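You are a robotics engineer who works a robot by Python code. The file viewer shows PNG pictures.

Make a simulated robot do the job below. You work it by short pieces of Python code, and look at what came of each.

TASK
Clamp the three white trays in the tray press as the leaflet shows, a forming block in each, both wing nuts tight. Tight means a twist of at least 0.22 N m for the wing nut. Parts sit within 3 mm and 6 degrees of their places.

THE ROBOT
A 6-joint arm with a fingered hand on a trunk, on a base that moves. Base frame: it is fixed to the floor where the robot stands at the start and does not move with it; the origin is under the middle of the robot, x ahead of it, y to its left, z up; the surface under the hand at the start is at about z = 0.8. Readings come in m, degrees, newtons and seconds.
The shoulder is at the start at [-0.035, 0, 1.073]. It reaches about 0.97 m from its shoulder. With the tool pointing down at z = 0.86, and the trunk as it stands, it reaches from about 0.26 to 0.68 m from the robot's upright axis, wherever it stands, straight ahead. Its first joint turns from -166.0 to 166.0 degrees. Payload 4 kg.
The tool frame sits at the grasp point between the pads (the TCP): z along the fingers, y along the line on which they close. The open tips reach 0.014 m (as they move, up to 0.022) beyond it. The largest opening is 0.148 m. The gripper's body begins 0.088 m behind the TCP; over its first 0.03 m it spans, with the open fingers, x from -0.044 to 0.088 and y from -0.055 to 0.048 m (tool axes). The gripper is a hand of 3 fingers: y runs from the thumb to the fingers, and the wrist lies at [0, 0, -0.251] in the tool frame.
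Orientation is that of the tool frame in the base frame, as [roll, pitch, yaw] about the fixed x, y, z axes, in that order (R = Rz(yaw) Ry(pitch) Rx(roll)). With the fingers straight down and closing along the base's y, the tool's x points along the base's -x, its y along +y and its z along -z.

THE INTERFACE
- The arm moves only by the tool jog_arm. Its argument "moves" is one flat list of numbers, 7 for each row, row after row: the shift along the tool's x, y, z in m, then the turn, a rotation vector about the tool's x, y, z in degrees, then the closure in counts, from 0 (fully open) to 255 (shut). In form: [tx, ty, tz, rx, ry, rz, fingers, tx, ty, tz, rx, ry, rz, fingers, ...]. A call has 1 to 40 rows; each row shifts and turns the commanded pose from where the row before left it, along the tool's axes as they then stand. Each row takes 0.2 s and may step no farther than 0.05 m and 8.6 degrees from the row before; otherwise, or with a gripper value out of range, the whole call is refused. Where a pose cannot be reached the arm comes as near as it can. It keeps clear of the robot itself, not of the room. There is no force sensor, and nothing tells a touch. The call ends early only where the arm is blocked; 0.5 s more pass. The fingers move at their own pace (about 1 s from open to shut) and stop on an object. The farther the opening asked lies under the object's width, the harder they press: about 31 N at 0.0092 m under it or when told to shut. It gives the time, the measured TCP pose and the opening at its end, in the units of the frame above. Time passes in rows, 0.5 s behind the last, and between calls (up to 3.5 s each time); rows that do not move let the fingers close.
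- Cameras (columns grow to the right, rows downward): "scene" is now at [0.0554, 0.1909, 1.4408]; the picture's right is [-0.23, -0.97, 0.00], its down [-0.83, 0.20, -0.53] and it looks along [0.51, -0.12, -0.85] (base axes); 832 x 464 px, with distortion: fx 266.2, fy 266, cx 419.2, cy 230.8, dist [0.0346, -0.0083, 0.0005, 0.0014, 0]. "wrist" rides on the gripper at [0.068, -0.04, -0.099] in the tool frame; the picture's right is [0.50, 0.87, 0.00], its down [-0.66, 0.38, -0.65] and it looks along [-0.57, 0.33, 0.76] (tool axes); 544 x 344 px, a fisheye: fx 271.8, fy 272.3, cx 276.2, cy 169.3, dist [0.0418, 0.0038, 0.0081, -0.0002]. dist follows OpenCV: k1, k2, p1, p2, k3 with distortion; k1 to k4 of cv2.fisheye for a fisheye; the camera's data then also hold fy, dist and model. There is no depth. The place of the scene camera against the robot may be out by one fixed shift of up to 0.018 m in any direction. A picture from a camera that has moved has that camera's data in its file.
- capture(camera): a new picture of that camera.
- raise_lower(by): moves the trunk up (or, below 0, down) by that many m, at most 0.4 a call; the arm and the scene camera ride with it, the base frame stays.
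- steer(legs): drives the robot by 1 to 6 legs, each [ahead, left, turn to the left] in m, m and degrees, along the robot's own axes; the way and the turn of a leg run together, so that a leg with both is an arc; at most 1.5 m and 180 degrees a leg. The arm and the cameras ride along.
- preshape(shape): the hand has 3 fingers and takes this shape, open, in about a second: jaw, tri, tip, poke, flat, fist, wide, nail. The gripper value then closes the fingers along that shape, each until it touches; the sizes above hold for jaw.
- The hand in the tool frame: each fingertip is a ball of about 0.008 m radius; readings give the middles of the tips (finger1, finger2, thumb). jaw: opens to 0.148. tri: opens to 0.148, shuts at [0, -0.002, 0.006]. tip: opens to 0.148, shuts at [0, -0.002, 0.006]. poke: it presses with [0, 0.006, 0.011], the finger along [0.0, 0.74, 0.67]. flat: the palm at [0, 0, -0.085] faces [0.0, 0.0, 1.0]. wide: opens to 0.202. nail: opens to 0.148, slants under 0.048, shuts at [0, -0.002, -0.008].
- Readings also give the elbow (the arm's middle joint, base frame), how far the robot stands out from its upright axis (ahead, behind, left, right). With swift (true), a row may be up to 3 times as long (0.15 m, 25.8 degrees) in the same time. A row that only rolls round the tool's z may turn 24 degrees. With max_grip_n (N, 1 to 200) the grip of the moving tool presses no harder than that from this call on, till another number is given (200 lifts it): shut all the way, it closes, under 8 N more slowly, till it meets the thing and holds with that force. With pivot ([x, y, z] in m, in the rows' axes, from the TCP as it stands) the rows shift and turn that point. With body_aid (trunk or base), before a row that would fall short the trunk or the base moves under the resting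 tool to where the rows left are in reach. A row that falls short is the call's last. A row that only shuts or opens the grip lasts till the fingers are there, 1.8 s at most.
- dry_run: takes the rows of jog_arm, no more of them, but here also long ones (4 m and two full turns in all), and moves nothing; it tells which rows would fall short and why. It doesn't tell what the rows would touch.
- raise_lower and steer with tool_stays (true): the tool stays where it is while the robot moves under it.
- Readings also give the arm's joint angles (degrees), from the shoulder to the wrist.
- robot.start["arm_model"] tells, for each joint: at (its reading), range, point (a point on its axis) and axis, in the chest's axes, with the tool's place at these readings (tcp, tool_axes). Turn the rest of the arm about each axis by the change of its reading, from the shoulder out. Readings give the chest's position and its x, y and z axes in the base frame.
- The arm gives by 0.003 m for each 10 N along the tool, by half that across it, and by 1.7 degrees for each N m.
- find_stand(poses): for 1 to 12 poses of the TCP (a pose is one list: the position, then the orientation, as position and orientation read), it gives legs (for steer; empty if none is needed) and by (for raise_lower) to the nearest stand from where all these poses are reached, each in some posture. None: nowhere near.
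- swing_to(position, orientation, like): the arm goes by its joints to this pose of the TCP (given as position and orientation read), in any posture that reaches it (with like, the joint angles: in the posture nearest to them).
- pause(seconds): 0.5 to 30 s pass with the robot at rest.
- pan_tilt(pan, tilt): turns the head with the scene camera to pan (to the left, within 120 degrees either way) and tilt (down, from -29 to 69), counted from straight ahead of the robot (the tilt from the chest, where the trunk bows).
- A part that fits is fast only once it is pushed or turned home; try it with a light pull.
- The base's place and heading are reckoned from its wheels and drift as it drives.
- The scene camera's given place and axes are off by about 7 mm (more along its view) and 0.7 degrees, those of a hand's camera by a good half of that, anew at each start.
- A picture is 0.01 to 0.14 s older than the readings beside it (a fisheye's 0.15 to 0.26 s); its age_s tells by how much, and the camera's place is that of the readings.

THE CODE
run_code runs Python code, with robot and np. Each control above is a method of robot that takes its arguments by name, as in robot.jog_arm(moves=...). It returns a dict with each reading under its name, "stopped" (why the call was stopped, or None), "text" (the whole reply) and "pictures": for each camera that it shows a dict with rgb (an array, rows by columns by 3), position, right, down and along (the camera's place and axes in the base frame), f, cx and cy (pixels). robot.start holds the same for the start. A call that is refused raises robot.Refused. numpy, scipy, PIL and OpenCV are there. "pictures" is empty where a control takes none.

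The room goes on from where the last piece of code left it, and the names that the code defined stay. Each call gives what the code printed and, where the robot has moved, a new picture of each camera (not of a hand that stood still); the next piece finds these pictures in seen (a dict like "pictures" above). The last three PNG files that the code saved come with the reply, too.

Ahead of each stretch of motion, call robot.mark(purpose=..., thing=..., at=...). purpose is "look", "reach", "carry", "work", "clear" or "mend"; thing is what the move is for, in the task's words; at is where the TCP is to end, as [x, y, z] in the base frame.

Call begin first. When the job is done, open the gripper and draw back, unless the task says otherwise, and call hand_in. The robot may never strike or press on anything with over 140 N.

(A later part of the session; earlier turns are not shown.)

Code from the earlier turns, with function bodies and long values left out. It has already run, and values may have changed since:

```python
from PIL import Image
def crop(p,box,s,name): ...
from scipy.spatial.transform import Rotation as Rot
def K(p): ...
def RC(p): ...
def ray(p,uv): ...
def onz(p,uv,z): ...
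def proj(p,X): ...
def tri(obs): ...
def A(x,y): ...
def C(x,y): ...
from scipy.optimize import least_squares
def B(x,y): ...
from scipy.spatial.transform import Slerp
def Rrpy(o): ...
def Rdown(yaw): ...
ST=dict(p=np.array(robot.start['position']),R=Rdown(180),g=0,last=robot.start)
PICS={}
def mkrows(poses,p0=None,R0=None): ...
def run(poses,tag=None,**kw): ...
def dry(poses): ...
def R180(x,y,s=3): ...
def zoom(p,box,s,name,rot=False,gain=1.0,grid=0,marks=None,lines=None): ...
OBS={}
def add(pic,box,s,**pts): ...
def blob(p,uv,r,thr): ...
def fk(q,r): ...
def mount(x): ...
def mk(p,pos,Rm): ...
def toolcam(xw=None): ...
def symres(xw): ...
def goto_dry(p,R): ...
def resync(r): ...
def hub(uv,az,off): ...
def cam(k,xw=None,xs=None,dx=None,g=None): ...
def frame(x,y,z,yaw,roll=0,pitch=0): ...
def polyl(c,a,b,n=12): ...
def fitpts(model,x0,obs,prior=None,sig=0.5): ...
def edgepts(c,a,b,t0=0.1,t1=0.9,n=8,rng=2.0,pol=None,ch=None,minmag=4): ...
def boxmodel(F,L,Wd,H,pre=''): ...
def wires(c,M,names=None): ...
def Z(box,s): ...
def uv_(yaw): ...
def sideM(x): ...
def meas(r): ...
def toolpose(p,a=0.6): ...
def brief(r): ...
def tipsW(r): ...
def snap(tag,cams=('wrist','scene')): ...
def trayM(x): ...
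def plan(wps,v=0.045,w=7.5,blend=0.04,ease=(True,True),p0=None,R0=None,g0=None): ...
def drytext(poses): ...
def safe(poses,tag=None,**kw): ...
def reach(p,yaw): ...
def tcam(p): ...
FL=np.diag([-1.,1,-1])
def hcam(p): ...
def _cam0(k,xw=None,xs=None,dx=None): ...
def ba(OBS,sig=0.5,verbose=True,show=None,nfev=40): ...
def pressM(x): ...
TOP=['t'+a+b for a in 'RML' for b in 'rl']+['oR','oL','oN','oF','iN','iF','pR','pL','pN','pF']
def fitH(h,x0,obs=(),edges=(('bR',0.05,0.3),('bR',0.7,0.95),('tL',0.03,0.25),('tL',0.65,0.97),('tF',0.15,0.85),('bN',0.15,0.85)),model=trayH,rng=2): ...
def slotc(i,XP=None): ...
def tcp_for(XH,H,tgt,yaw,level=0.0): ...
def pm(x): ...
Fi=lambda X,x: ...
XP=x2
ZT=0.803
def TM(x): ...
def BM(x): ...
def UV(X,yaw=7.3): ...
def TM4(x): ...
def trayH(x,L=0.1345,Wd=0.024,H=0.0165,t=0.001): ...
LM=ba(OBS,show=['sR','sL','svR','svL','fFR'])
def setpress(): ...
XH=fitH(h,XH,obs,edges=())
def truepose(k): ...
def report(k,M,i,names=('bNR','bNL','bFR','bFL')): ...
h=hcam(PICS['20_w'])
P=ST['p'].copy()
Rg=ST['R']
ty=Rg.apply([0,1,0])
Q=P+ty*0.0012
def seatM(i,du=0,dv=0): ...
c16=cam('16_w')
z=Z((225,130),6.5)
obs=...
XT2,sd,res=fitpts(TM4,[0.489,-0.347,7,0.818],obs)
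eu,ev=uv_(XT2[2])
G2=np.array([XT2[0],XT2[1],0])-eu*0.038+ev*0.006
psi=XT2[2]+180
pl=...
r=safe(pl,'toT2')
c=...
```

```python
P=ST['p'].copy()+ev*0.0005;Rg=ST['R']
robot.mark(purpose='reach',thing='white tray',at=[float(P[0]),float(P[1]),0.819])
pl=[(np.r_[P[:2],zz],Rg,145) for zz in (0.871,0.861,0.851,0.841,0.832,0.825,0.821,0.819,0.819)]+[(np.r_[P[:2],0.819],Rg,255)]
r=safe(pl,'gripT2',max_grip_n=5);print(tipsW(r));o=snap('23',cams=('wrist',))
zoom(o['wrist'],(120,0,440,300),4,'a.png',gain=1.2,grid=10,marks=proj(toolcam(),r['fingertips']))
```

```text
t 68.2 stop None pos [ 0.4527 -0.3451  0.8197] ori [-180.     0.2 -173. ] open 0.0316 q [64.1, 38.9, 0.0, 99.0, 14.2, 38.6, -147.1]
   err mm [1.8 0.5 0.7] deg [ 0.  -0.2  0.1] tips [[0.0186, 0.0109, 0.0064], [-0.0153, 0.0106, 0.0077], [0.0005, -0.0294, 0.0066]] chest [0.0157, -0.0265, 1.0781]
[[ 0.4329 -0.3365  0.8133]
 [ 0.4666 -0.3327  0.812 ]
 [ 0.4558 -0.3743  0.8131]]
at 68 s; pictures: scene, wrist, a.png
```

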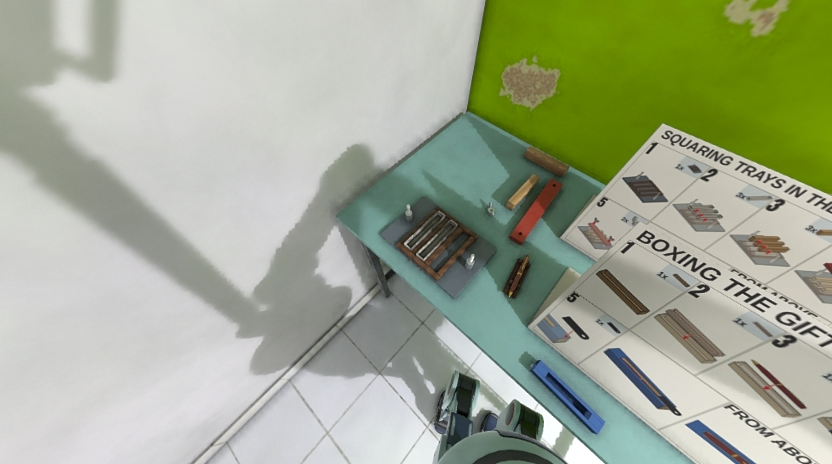

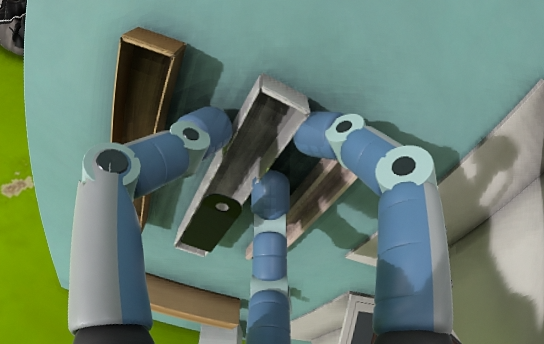

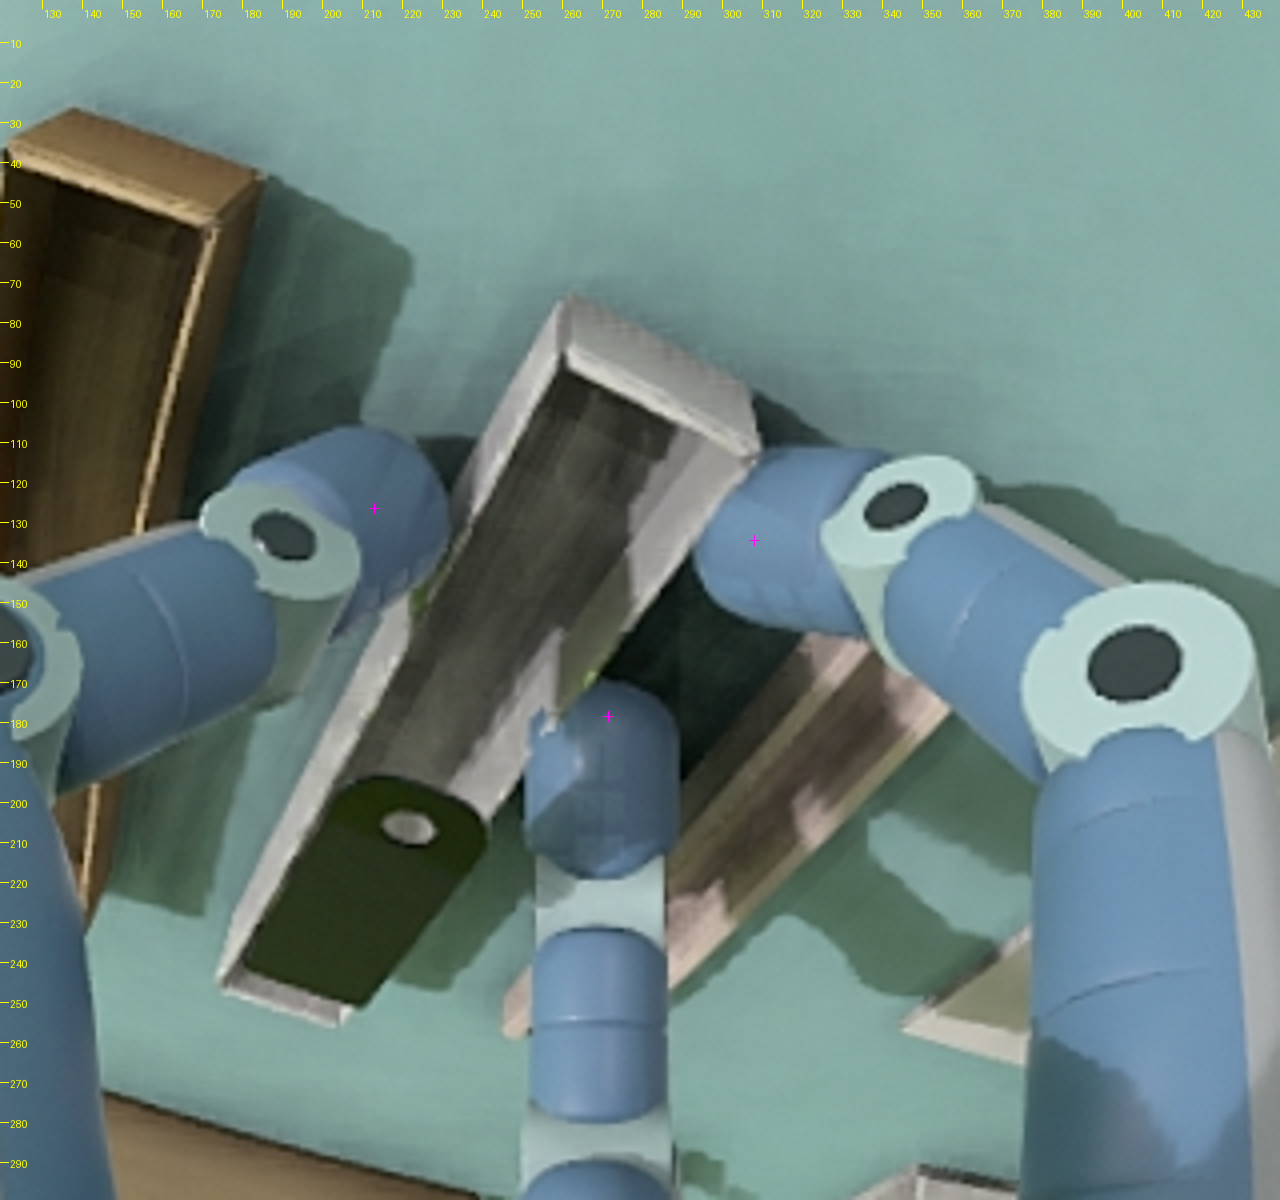

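```python
h=hcam(PICS['23_w']);z=Z((120,0),4)
obs=[(h,'tFR',z(216,986)),(h,'tFL',z(338,1028)),(h,'tNL',z(762,459)),(h,'tNR',z(563,350)),(h,'bNR',z(569,293)),(h,'bNL',z(750,391))]
XH=fitH(h,[0.037,-0.009,-0.002,0,0,0],obs,edges=())
P,Rg=tcp_for(XH,0.0165,slotc(-1)+[0,0,0.8325],XP[2]);print(P,Rg.as_euler('xyz',degrees=True))
robot.mark(purpose='carry',thing='white tray',at=[float(P[0]),float(P[1]),0.8345])
p0=ST['p'].copy();R0=ST['R']
pre=[(p0-eu*a+[0,0,b],R0,255) for a,b in ((0.001,0.003),(0.008,0.007),(0.028,0.010),(0.06,0.012),(0.095,0.013),(0.122,0.017))]
pl=pre+plan([(p0-eu*0.135+[0,0,0.07],None,None,0.035),((0.35,-0.35,1.125),None,None),((0.41,-0.05,1.135),None,None),((0.37,0.22,1.12),None,None),(P+[0.005,-0.005,0.11],Rg,None),(P+[0,0,0.02],None,None,0.03),(P,None,None,0.01)],v=0.048,w=8,blend=0.07,p0=pre[-1][0],ease=(False,True))
print(len(pl));r=safe(pl,'hoverT2')
if r:
    o=snap('24');c=cam('24_w');h=hcam(PICS['24_w'])
    zoom(c,(60,0,440,300),3.8,'a.png',gain=1.5,grid=10,lines=wires(c,pressM(XP),TOP));zoom(c,(160,55,330,265),6,'b.png',gain=1.5,grid=10)
```

```text
inhand [ 0.0374 -0.0082 -0.0024  0.1592  1.1245  0.0626] [0.0003 0.0002 0.0006 0.155  0.7951 0.3366] rms 0.32 18
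[0.2228 0.408  0.8514] [-180.        0.     -173.1691]
36
t 75.8 stop None pos [0.2235 0.4086 0.8516] ori [ 180.     0.2 -173.1] open 0.0296 q [-43.0, 25.5, 0.0, 113.3, -11.9, 34.5, -19.7]
   err mm [0.7 0.6 0.1] deg [ 0.1 -0.2  0.1] tips [[0.0129, 0.0091, 0.0035], [-0.0113, 0.0087, 0.0051], [-0.0004, -0.0268, 0.0061]] chest [0.0157, -0.0265, 1.0781]
at 76 s; pictures: scene, wrist, a.png, b.png
```

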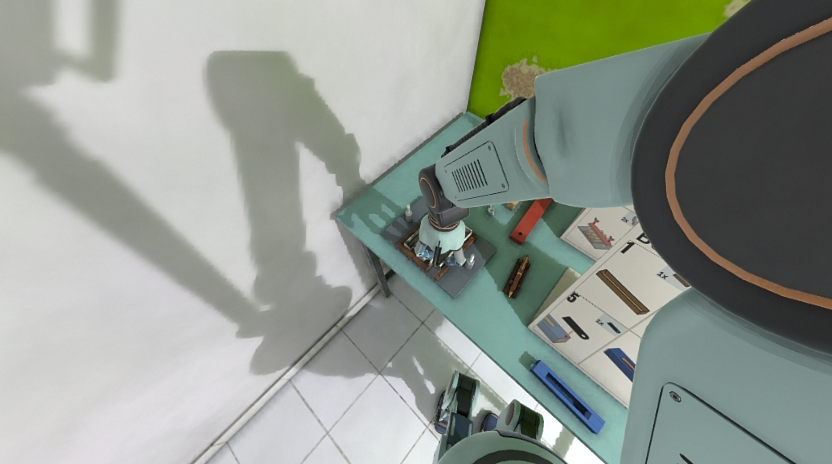

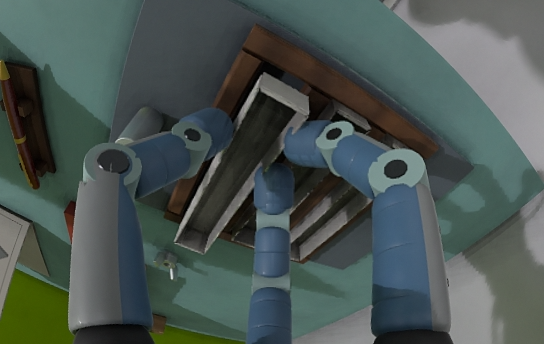

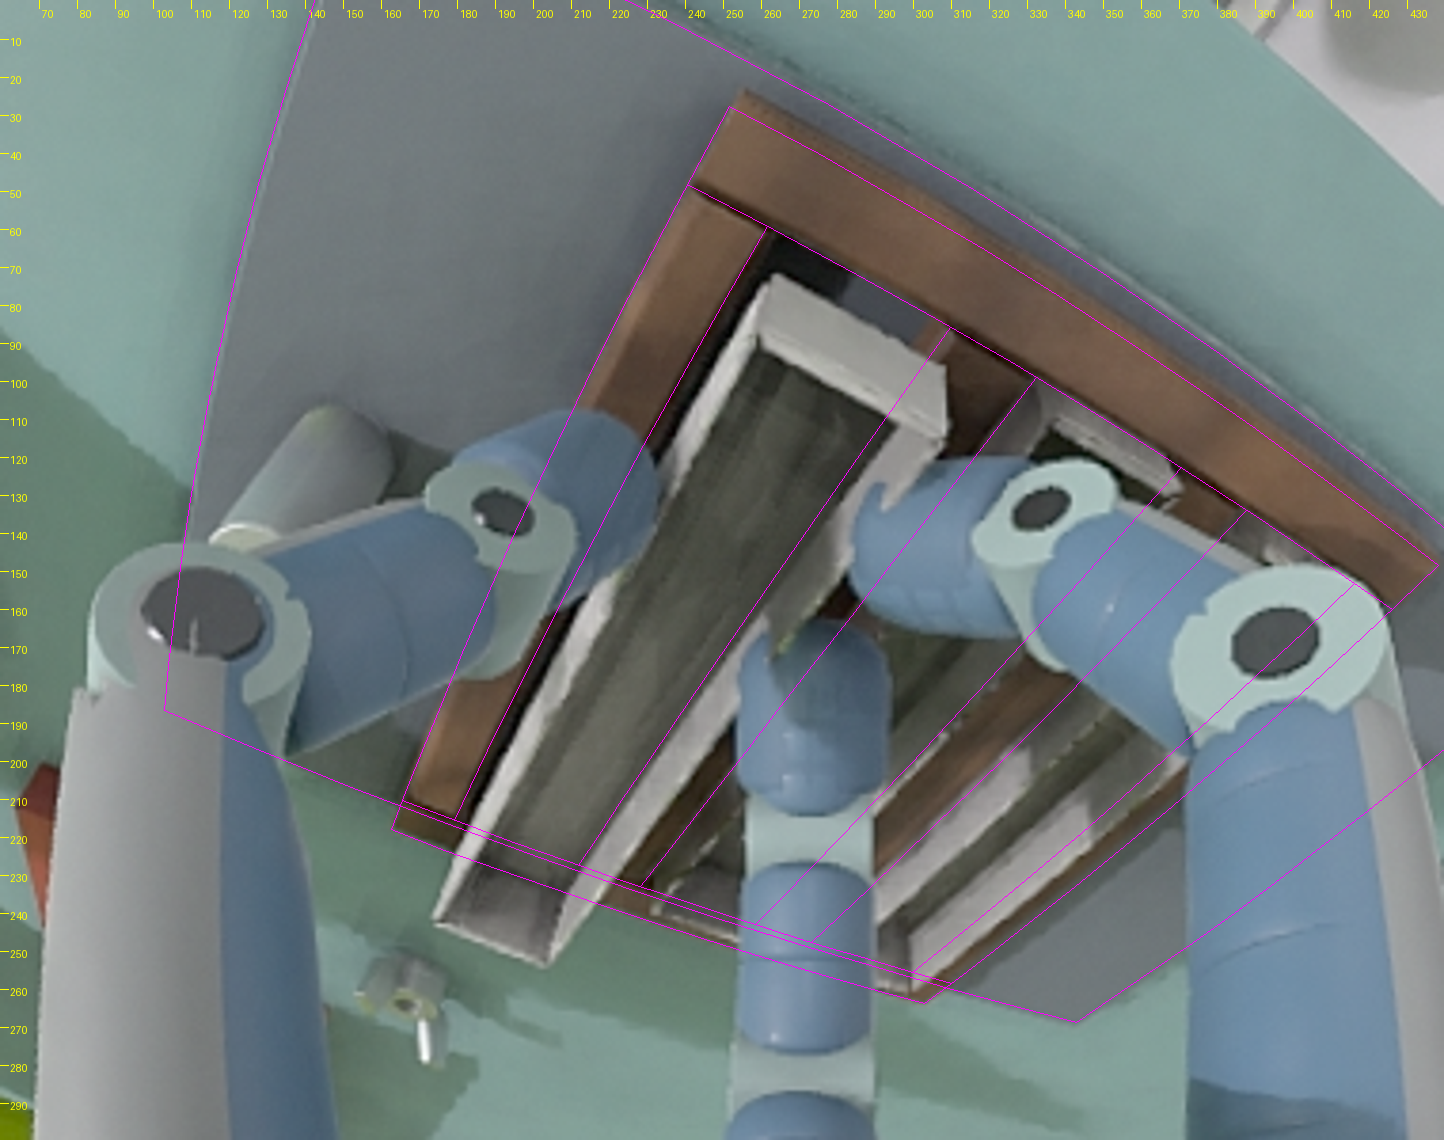

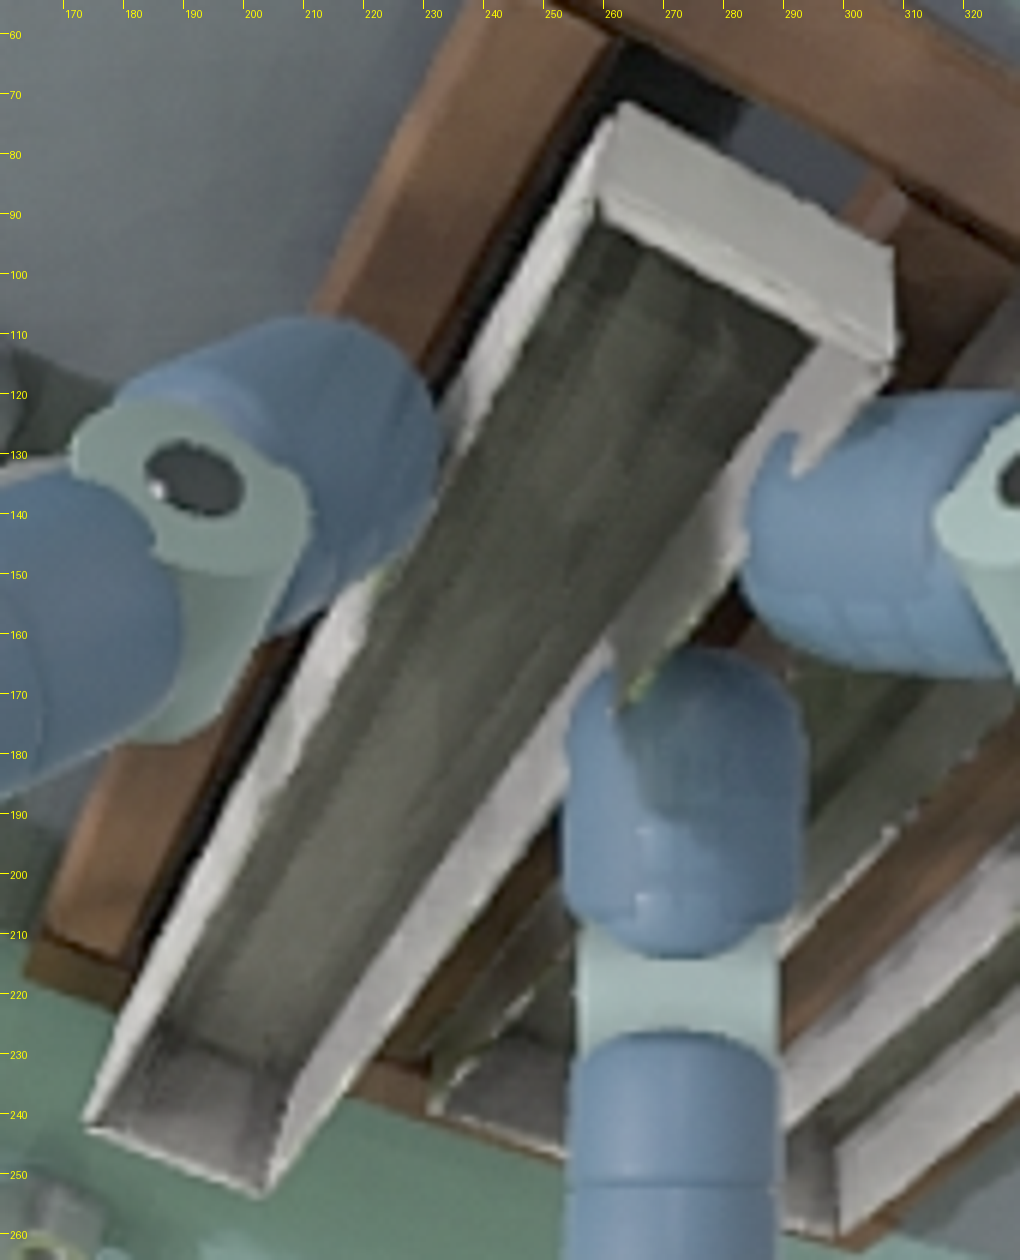

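```python
h=hcam(PICS['24_w']);z=Z((160,55),6)
obs=[(h,'tFR',z(81,1129)),(h,'tFL',z(266,1200)),(h,'tNL',z(899,364)),(h,'tNR',z(595,197)),(h,'bNR',z(622,99)),(h,'bNL',z(893,250)),(h,'ibFL',z(295,1078)),(h,'bFR',z(118,1015))]
XH=fitH(h,XH,obs,edges=(('bR',0.03,0.2),('bR',0.55,0.95),('tL',0.6,0.97),('bN',0.1,0.9),('tF',0.15,0.85)))
report('24_w',trayH(XH),-1)
```

```text
inhand [ 0.0363 -0.0092 -0.0017  0.2834  2.7005  2.07  ] [0.0002 0.0002 0.0005 0.1054 0.5942 0.2665] rms 0.55 42
bNR [-0.0684 -0.0125  0.8351]
bNL [-0.0684  0.0115  0.8363]
bFR [ 0.066  -0.012   0.8306]
bFL [0.066  0.012  0.8318]
true-cmd mm [0.4068 0.368  0.0841] [ 0.0524 -0.1577  0.0857]
at 76 s; pictures: none, as the robot has not moved
```

```python
tp,tR=truepose('24_w');off=tp-ST['p']
XHl=XH.copy()
Ro=Rot.from_euler('xyz',[XH[4],XH[5],XH[3]],degrees=True);b=XH[:3]+Ro.apply([0,0,-0.0165])
Rh=Rot.from_euler('z',XP[2],degrees=True)*Rot.from_euler('xyz',[0,XH[5]*0.7,XH[3]],degrees=True).inv()
P=slotc(-1)+[0,0,0.8228]-Rh.apply(b)-off;Rg=Rh*Rot.from_matrix(FL);print(P,Rg.as_euler('xyz',degrees=True))
robot.mark(purpose='carry',thing='white tray',at=[float(P[0]),float(P[1]),0.8338])
p0=ST['p'];Rm=Slerp([0,1],Rot.concatenate([ST['R'],Rg]))
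pl=[(np.r_[(p0+(P-p0)*a)[:2],p0[2]+(P[2]-p0[2])*b_],Rm(a),255) for a,b_ in ((0.5,0.15),(1,0.45),(1,0.8),(1,1))]+[(np.r_[P[:2],zz],Rg,255) for zz in (P[2]-0.002,P[2]-0.004,0.8345,0.8338)]
print([round(p[0][2],4) for p in pl])
r=safe(pl,'insT2');o=snap('25',cams=('wrist',));h=hcam(PICS['25_w']);c=cam('25_w')
zoom(h,(130,0,420,280),4.5,'b.png',gain=1.7,grid=10,lines=wires(h,trayH(XH),['tR','tL','tN','tF']))
```

```text
[0.2236 0.4085 0.84  ] [ 179.9928    1.449  -173.2934]
[np.float64(0.8497), np.float64(0.8463), np.float64(0.8423), np.float64(0.84), np.float64(0.838), np.float64(0.836), np.float64(0.8345), np.float64(0.8338)]
t 77.7 stop None pos [0.2233 0.4088 0.834 ] ori [-180.     1.3 -173. ] open 0.0298 q [-43.3, 27.5, 0.0, 113.9, -14.9, 31.8, -16.7]
   err mm [-0.3  0.3  0.2] deg [-0.1  0.2  0.3] tips [[0.0127, 0.009, 0.003], [-0.0092, 0.009, 0.0044], [-0.0004, -0.0268, 0.0061]] chest [0.0157, -0.0265, 1.0781]
at 78 s; pictures: scene, wrist, b.png
```

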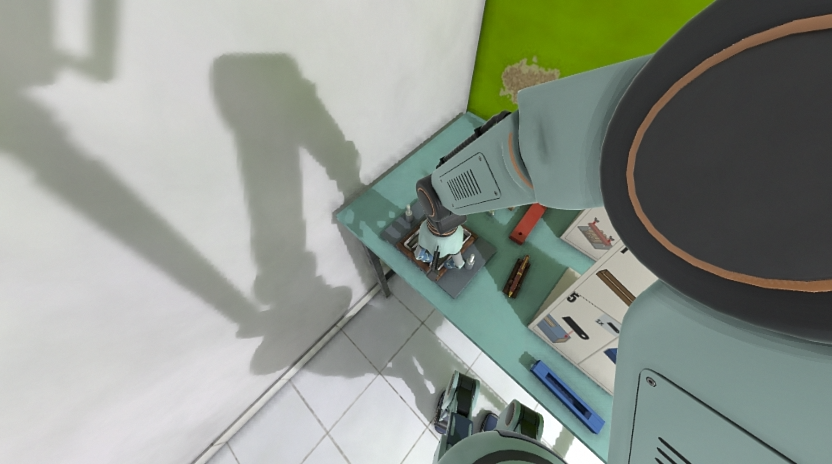

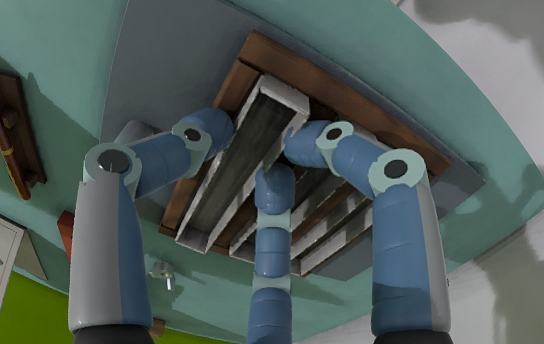

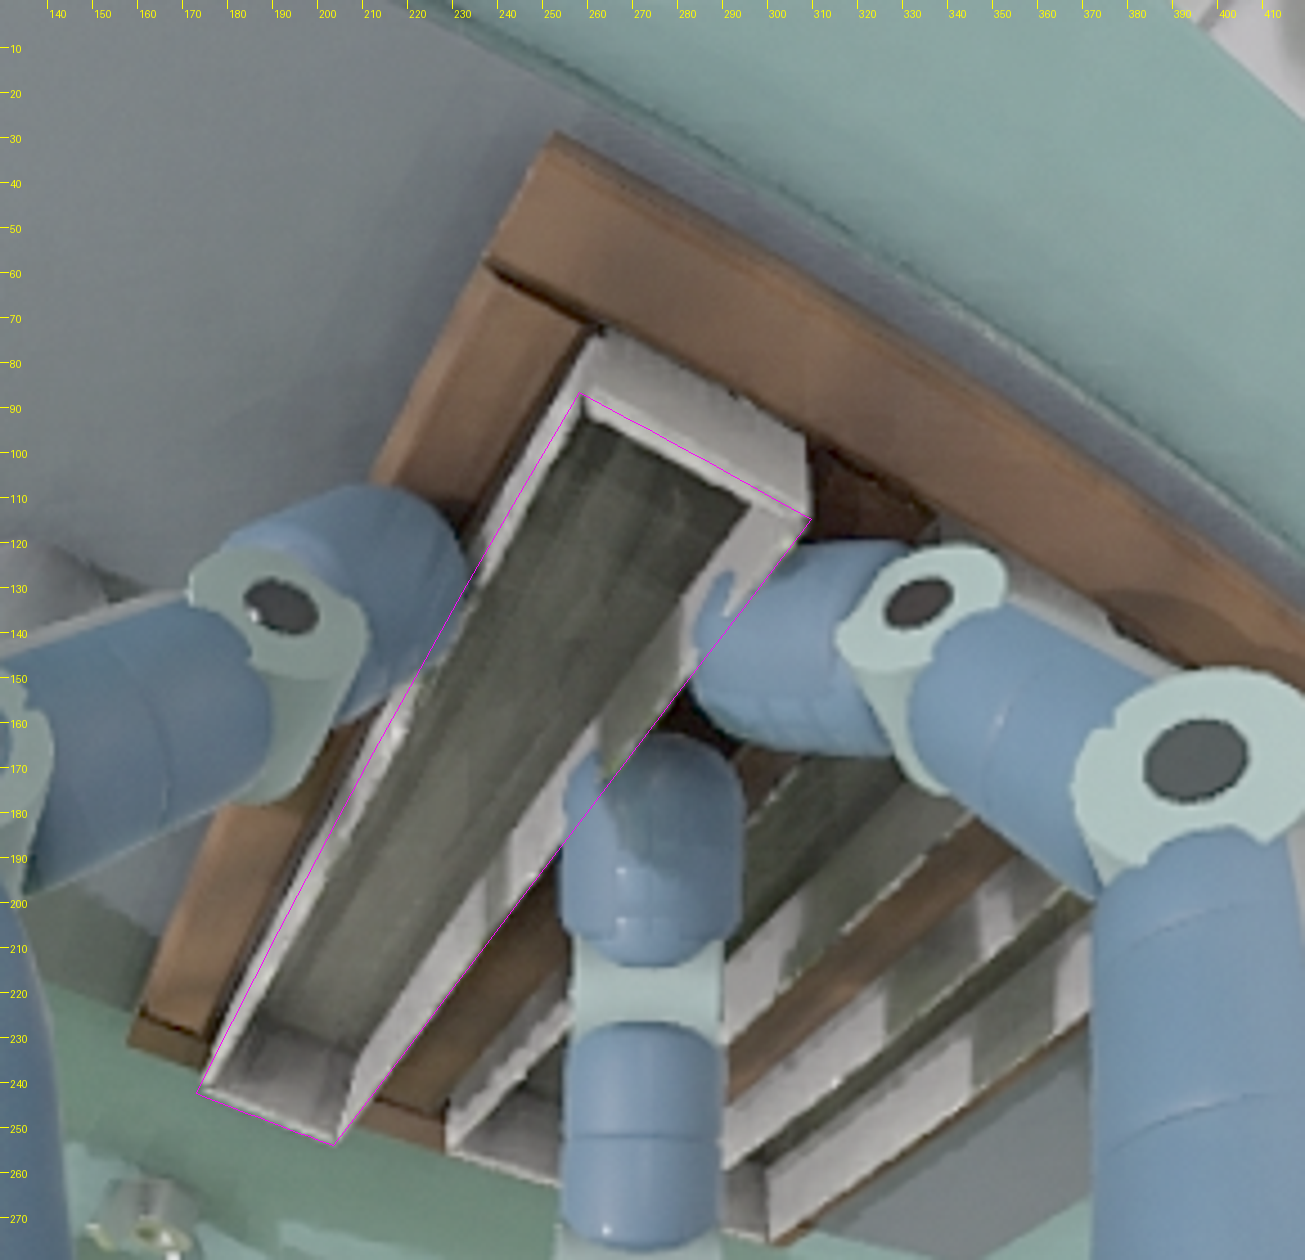

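```python
P=ST['p'].copy();Rg=ST['R'];ty=Rg.apply([0,1,0]);Q=P-ty*0.001
robot.mark(purpose='clear',thing='white tray',at=[float(Q[0]),float(Q[1]),0.90])
pl=[(P-[0,0,0.0005],Rg,255),(P-[0,0,0.0005],Rg,181),(Q,Rg,181),(Q,Rg,181)]+[(np.r_[Q[:2],zz],Rg,181) for zz in (0.838,0.846,0.862,0.883,0.898,0.903,0.903)]
r=safe(pl,'relT2');o=snap('26')
c=cam('26_w')
zoom(c,(140,0,440,260),4.6,'a.png',gain=1.6,grid=10,lines=sum([wires(c,seatM(i),['tR','tL','tN','tF']) for i in(-1,0,1)],[]))
zs=Z((370,140),6.5);z0=Z((235,10),5);z2=Z((385,0),8);z3=Z((305,125),6)
obs=[(cam(k),n,OBS[m][k]) for n,m in (('tNR','b1tr'),('tNL','b1tl'),('bNR','b1br')) for k in OBS[m]]
obs+=[(cam('2_w'),'tFR',z2(745,683)),(cam('2_w'),'tFL',z2(809,681)),(cam('0_w'),'tFL',z0(283,1079)),(cam('0_w'),'tFR',z0(241,1071)),(cam('3_s'),'tFL',z3(799,207)),(cam('3_s'),'tFR',z3(838,212))]
XB1,sd,res=fitpts(BM,[0.545,0.41,7,0.13,0.02,0.03],obs);print('block1',XB1,sd,res.round(1))
zq=Z((85,225),4.6)
obs=[(cam('2_w'),'tFL',z2(949,910)),(cam('2_w'),'tFR',z2(928,975)),(cam('2_w'),'bFL',z2(876,850)),(cam('3_s'),'tFR',z3(728,60)),(cam('3_s'),'tNR',z3(964,108)),(cam('3_s'),'bNL',z3(950,173)),(cam('3_s'),'bFL',z3(716,127)),(cam('11_s'),'tFR',zs(1040,42)),(cam('11_s'),'tNR',zs(1295,175)),(cam('11_s'),'bNL',zs(1245,245)),(cam('0_w'),'bNL',z0(90,1085))]
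XB2,sd,res=fitpts(lambda x:BM([*x,0.13,0.02,0.03]),[0.68,0.45,98],obs);print('block2',XB2,sd,res.round(1))
```

```text
t 80.7 stop None pos [0.2234 0.4076 0.9022] ori [ 179.9    1.3 -173. ] open 0.0426 q [-44.3, 19.5, 0.0, 112.7, -12.2, 40.7, -19.1]
   err mm [-0.3  0.1 -0.8] deg [0.  0.1 0.3] tips [[0.0261, 0.0141, 0.0052], [-0.0252, 0.0146, 0.0058], [0.0006, -0.0288, 0.0058]] chest [0.0157, -0.0265, 1.0781]
block1 [0.5432 0.4062 7.5014 0.13   0.0196 0.0291] [0.0005 0.0004 0.2872 0.0008 0.0005 0.0005] [-0.3 -0.9  0.1  0.4  0.3 -0.1  0.   0.4  0.3  0.4  0.4  0.   0.2  0.2
 -0.1 -0.4  0.1 -0.4 -0.4  0.2 -0.2 -0.3  1.2 -0.2  0.3  0.1  0.3  0.6
 -0.2  0.5 -0.6 -1.   0.1 -0.3 -0.4  0.1  0.2  0.4  0.3 -0.2 -0.2  0.1
 -0.1 -0.3  0.1 -0.1 -0.1  0.4]
block2 [ 0.6866  0.434  97.4199] [0.0007 0.0006 0.5776] [ 0.2 -0.1  0.5 -0.1  1.1  0.3 -0.3 -0.1  0.5 -0.1  0.1  0.8 -0.2  0.3
  0.4 -0.6  1.  -0.1  0.5  0.1  0.  -0.6]
at 81 s; pictures: scene, wrist, a.png
```

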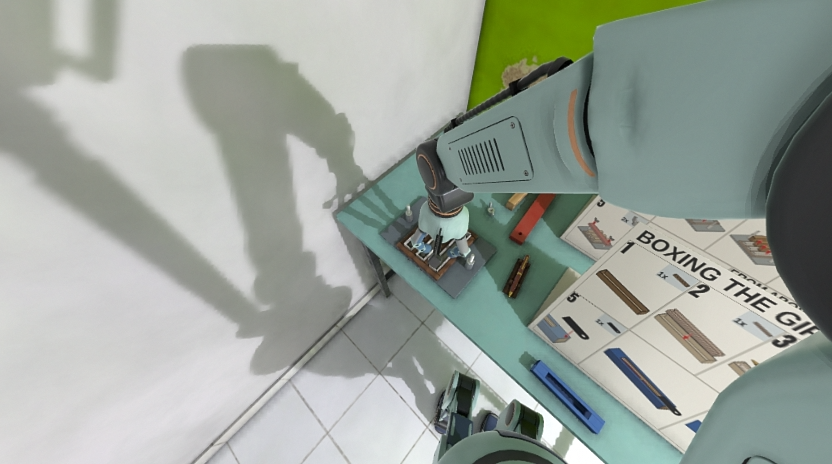

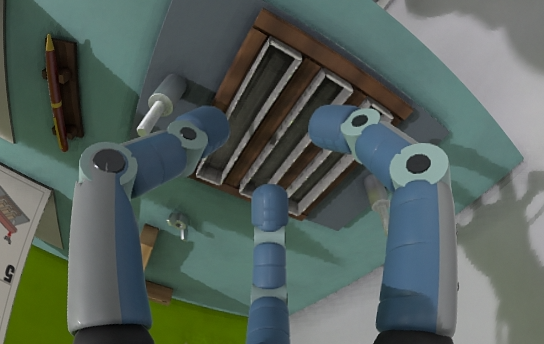

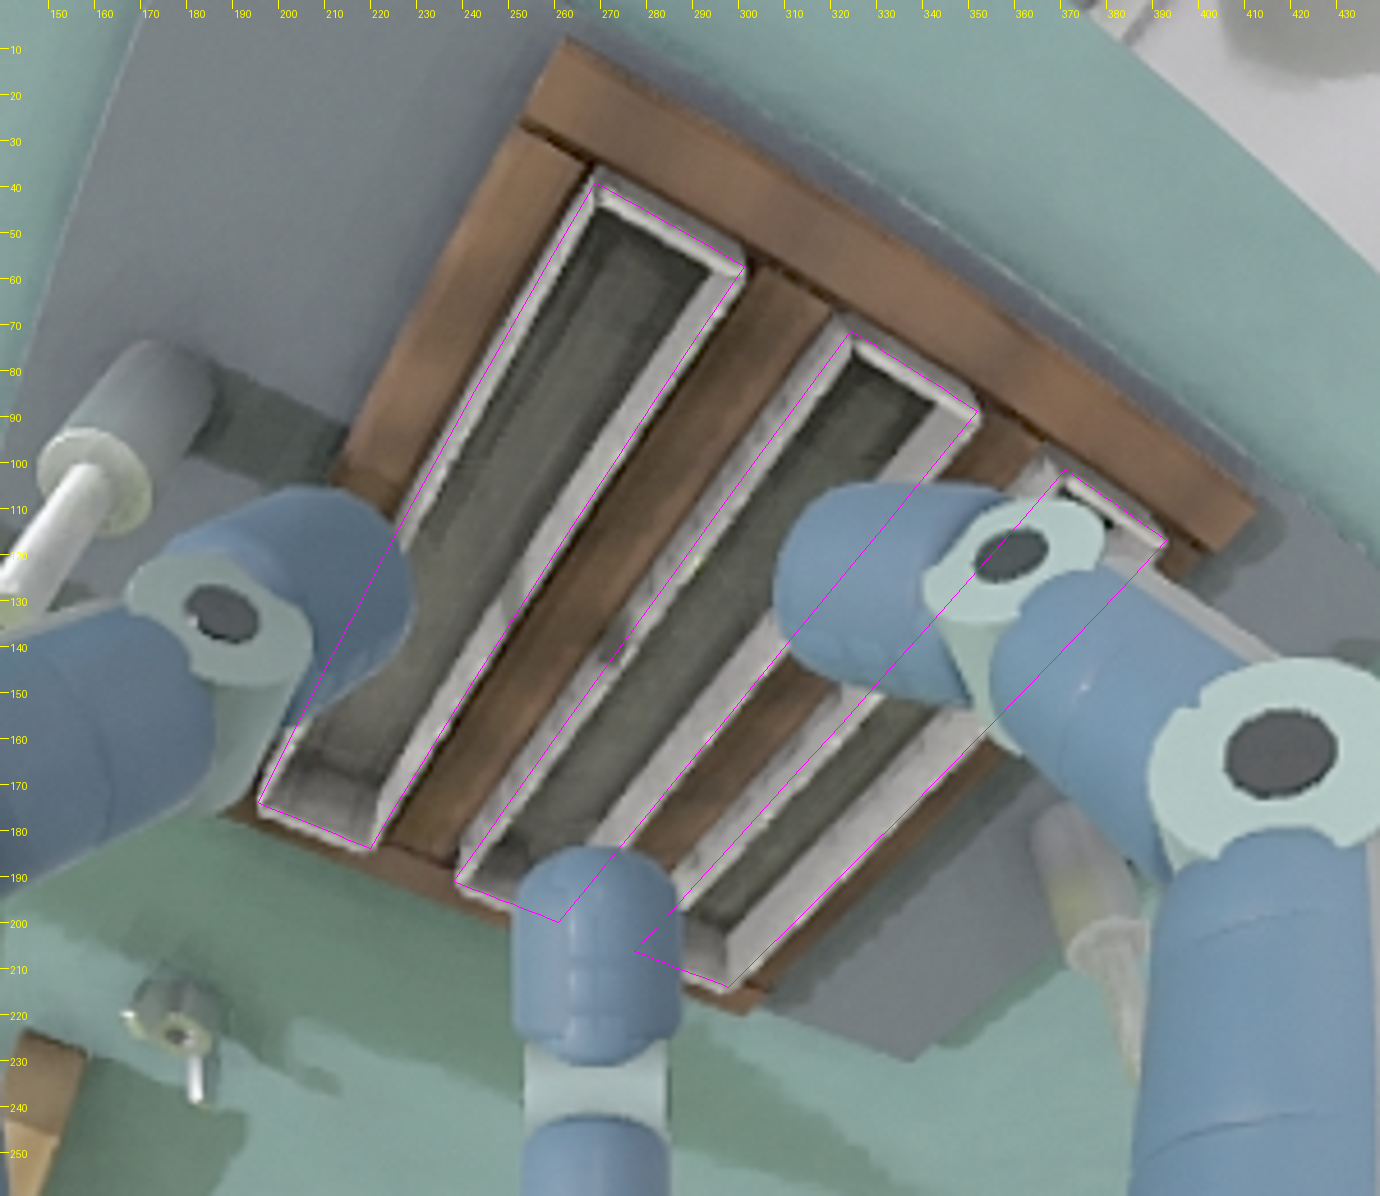

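```python
def ik(p,Rm,r,q0,shift=(0,0)):
    rr={'chest axes':r['chest axes'],'chest position':np.array(r['chest position'])+[shift[0],shift[1],0]}
    def f(q):
        qq=[q[0],q[1],0,q[2],q[3],q[4],q[5]];P,M=fk(qq,rr);return np.r_[(P-p)*100,(Rot.from_matrix(M)*Rm.inv()).as_rotvec()*10]
    s=least_squares(f,np.array(q0)[[0,1,3,4,5,6]],bounds=([-164,-84,2,-164,-115,-400],[164,118,147,164,115,400]));return s.x.round(0),round(float(np.linalg.norm(s.fun[:3]))*10,1)
L=ST['last'];eu,ev=uv_(7.0)
for a,b in ((0,0),(0.12,0.012),(0.15,0.012),(0.18,0.012)):
    sh=(ev*a+eu*b)[:2];print('shift',a,b)
    for n,p,y in (('b2',[0.682,0.408,0.833],-83),('b2up',[0.675,0.405,0.88],-83),('sR',[0.268,0.347,0.875],150),('sL',[0.243,0.546,0.875],150),('n2',[0.59,-0.231,0.82],150),('bar',[0.255,0.447,0.865],100),('trayR',[0.243,0.41,0.843],187)):
        print('  ',n,*ik(np.array(p),Rdown(y),L,[-20,30,0,90,0,45,0 if y>0 else 150],sh))
```

```text
shift 0 0
   b2 [ -9.  74.  12.  -1.  76. 207.] 5.9
   b2up [ -9.  70.  12.  -2.  81. 207.] 5.1
   sR [-34.  18. 120. -10.  34.   7.] 0.0
   sL [-47.  40.  81.  -9.  53.  16.] 0.0
   n2 [ 47.  44.  83.  10.  47. -88.] 0.0
   bar [-41.  29. 103. -10.  41.  63.] 0.0
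   trayR [-41.  27. 111. -11.  34. -23.] 0.0
shift 0.12 0.012
   b2 [ -0.  63.  35.  -0.  73. 198.] 0.0
   b2up [ -0.  57.  39.  -0.  74. 198.] 0.0
   sR [-23.   8. 137.  -8.  26.  -5.] 0.0
   sL [-41.  25. 108. -10.  40.  14.] 0.0
   n2 [ 57.  53.  66.  10.  56. -97.] 0.0
   bar [-34.  17. 124. -11.  31.  57.] 0.0
   trayR [-32.  17. 132. -13.  24. -29.] 0.0
shift 0.15 0.012
   b2 [  2.  60.  41.   0.  69. 196.] 0.0
   b2up [  2.  54.  44.   0.  72. 196.] 0.0
   sR [-18.   6. 140.  -7.  25. -11.] 0.0
   sL [-40.  22. 113. -10.  38.  12.] 0.0
   n2 [ 59.  57.  59.  10.  59. -98.] 0.0
   bar [-31.  15. 128. -10.  29.  55.] 0.0
   trayR [-29.  15. 136. -13.  22. -32.] 0.0
shift 0.18 0.012
   b2 [  4.  58.  46.   1.  67. 193.] 0.0
   b2up [  5.  52.  48.   1.  70. 193.] 0.0
   sR [-13.   4. 143.  -6.  23. -17.] 0.0
   sL [-37.  20. 118. -10.  35.  10.] 0.0
   n2 [  61.   61.   50.    9.   64. -100.] 0.0
   bar [-28.  13. 132. -10.  27.  51.] 0.0
   trayR [-25.  13. 139. -12.  20. -36.] 0.0
at 81 s; pictures: none, as the robot has not moved
```

```python
def tile(items,name,s):
    ims=[]
    for k,box in items:
        zoom(PICS[k],box,s,'t.png',gain=1.2,grid=10);ims.append(Image.open('t.png').copy())
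    Wd=sum(i.width for i in ims);H=max(i.height for i in ims);o=Image.new('RGB',(Wd,H));x=0
    for i in ims: o.paste(i,(x,0));x+=i.width
    o.save(name);import os;os.remove('t.png')
tile([('0_w',(285,275,365,344)),('12_w',(140,290,240,344)),('3_s',(365,45,440,110))],'a.png',6)
tile([('3_w',(100,195,200,344)),('2_w',(0,170,130,300))],'b.png',6)
print('far edge',UV(onz(cam('3_w'),[(207,253.5),(250,255.7),(340,257)],ZT),7),UV(onz(cam('0_w'),[(225,233),(310,253),(368,264)],ZT),7))
print('b2',UV(np.array([BM([*XB2,0.13,0.02,0.03])[n] for n in('tNR','tNL','tFL','tFR')]),7))
```

```text
far edge [[ 0.7793 -0.5446  0.803 ]
 [ 0.7788 -0.4378  0.803 ]
 [ 0.7813 -0.2136  0.803 ]] [[0.7805 0.2291 0.803 ]
 [0.7832 0.4654 0.803 ]
 [0.7851 0.6671 0.803 ]]
b2 [[0.7449 0.2822 0.833 ]
 [0.7249 0.282  0.833 ]
 [0.7239 0.412  0.833 ]
 [0.7439 0.4122 0.833 ]]
at 81 s; pictures: a.png, b.png
```

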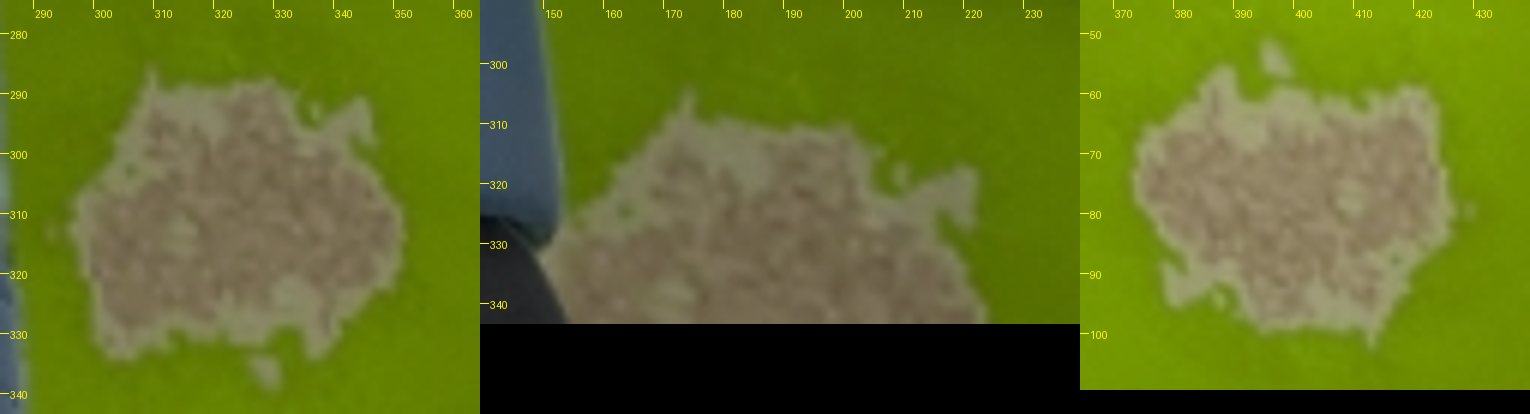

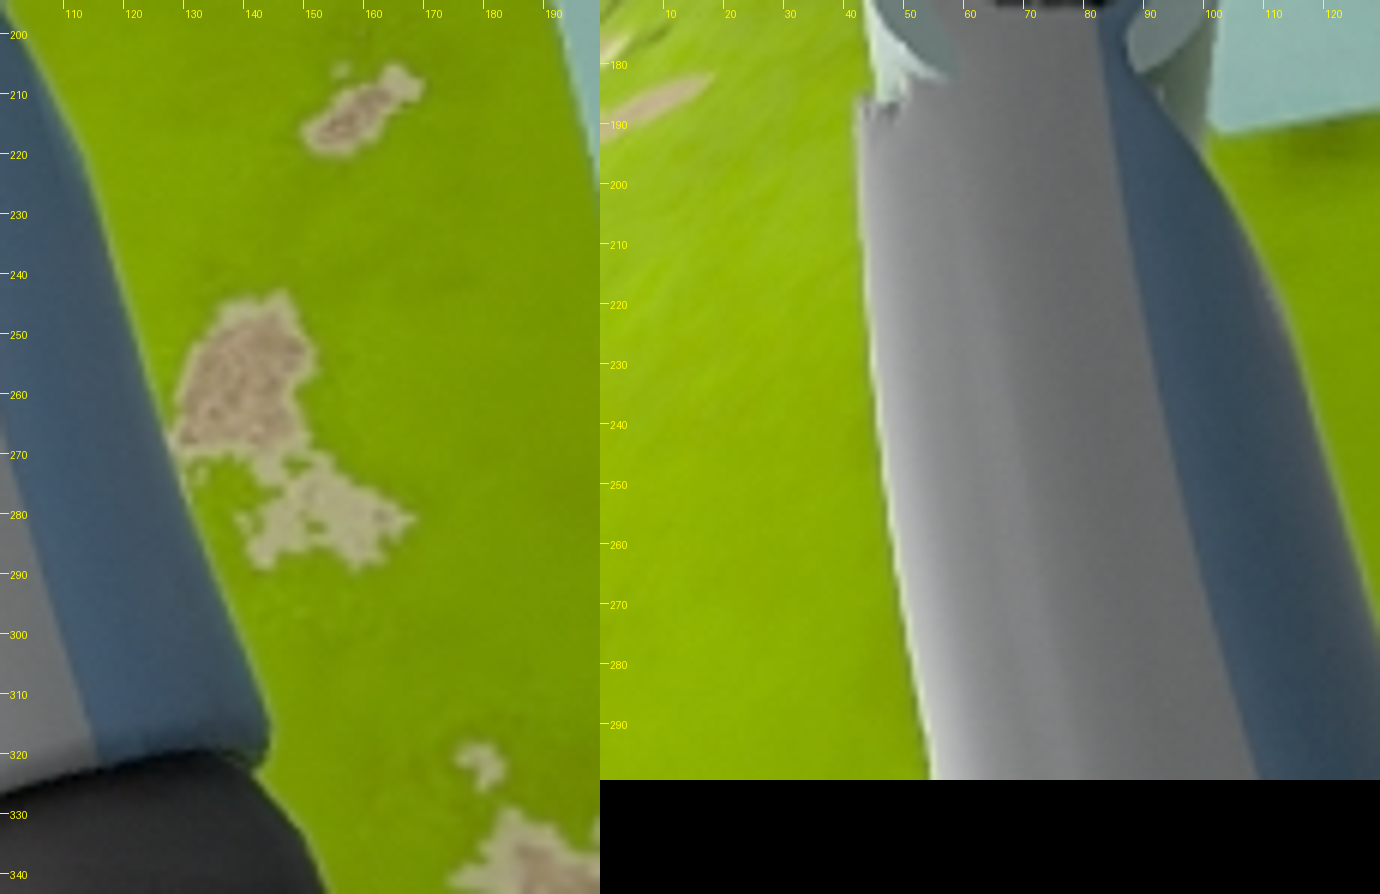

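```python
za=Z((285,275),6);zb=Z((140-80,290),6);zc=Z((365-180,45),6)
for a,b,c_ in (((152,72),(689,94),(1372,344)),((180,235),(672,296),(1350,200)),((316,111),(901,172),(1224,296)),((128,169),(627,210),(1396,259))):
    X,e=tri([(cam('0_w'),za(*a)),(cam('12_w'),zb(*b)),(cam('3_s'),zc(*c_))]);print(UV(X,7),e)
eu,ev=uv_(XB1[2]);GB=np.array([XB1[0],XB1[1],0])-eu*0.02+ev*0.007;psi=XB1[2]+180
robot.mark(purpose='reach',thing='forming block',at=[float(GB[0]),float(GB[1]),0.833])
pl=plan([((0.33,0.42,0.925),None,140),((0.47,0.405,0.915),Rdown(psi),None),(GB+[0,0,0.89],None,None,0.03),(GB+[0,0,0.866],None,None,0.01)],v=0.045,blend=0.04)
print(len(pl));r=safe(pl,'toB1')
if r:
    o=snap('27');c=cam('27_w')
    zoom(c,(60,0,420,300),4,'a.png',gain=1.4,grid=10,lines=wires(c,BM(XB1),['tR','tL','tN','tF','bR','bN'])+wires(c,BM([*XB2,0.13,0.02,0.03]),['tR','tL','tN','tF']));zoom(c,(170,10,350,250),5,'b.png',gain=1.4,grid=10)
```

```text
[0.8163 0.4753 0.8848] [0.0018, 0.002, 0.0003]
[0.8161 0.4836 0.9598] [0.0019, 0.0021, 0.0014]
[0.8189 0.5604 0.8929] [0.0021, 0.0021, 0.0016]
[0.8187 0.462  0.9322] [0.001, 0.0012, 0.0006]
12
t 83.3 stop None pos [0.5225 0.4105 0.8656] ori [-180.     0.1 -172.5] open 0.0664 q [-17.2, 44.6, 0.0, 67.3, -3.4, 58.8, -54.0]
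   err mm [ 0.  -0.1 -0.4] deg [ 0.  -0.1  0. ] tips [[0.0361, 0.0207, 0.0062], [-0.0357, 0.0204, 0.0065], [-0.0002, -0.0408, 0.0063]] chest [0.0157, -0.0265, 1.0781]
at 83 s; pictures: scene, wrist, a.png, b.png
```

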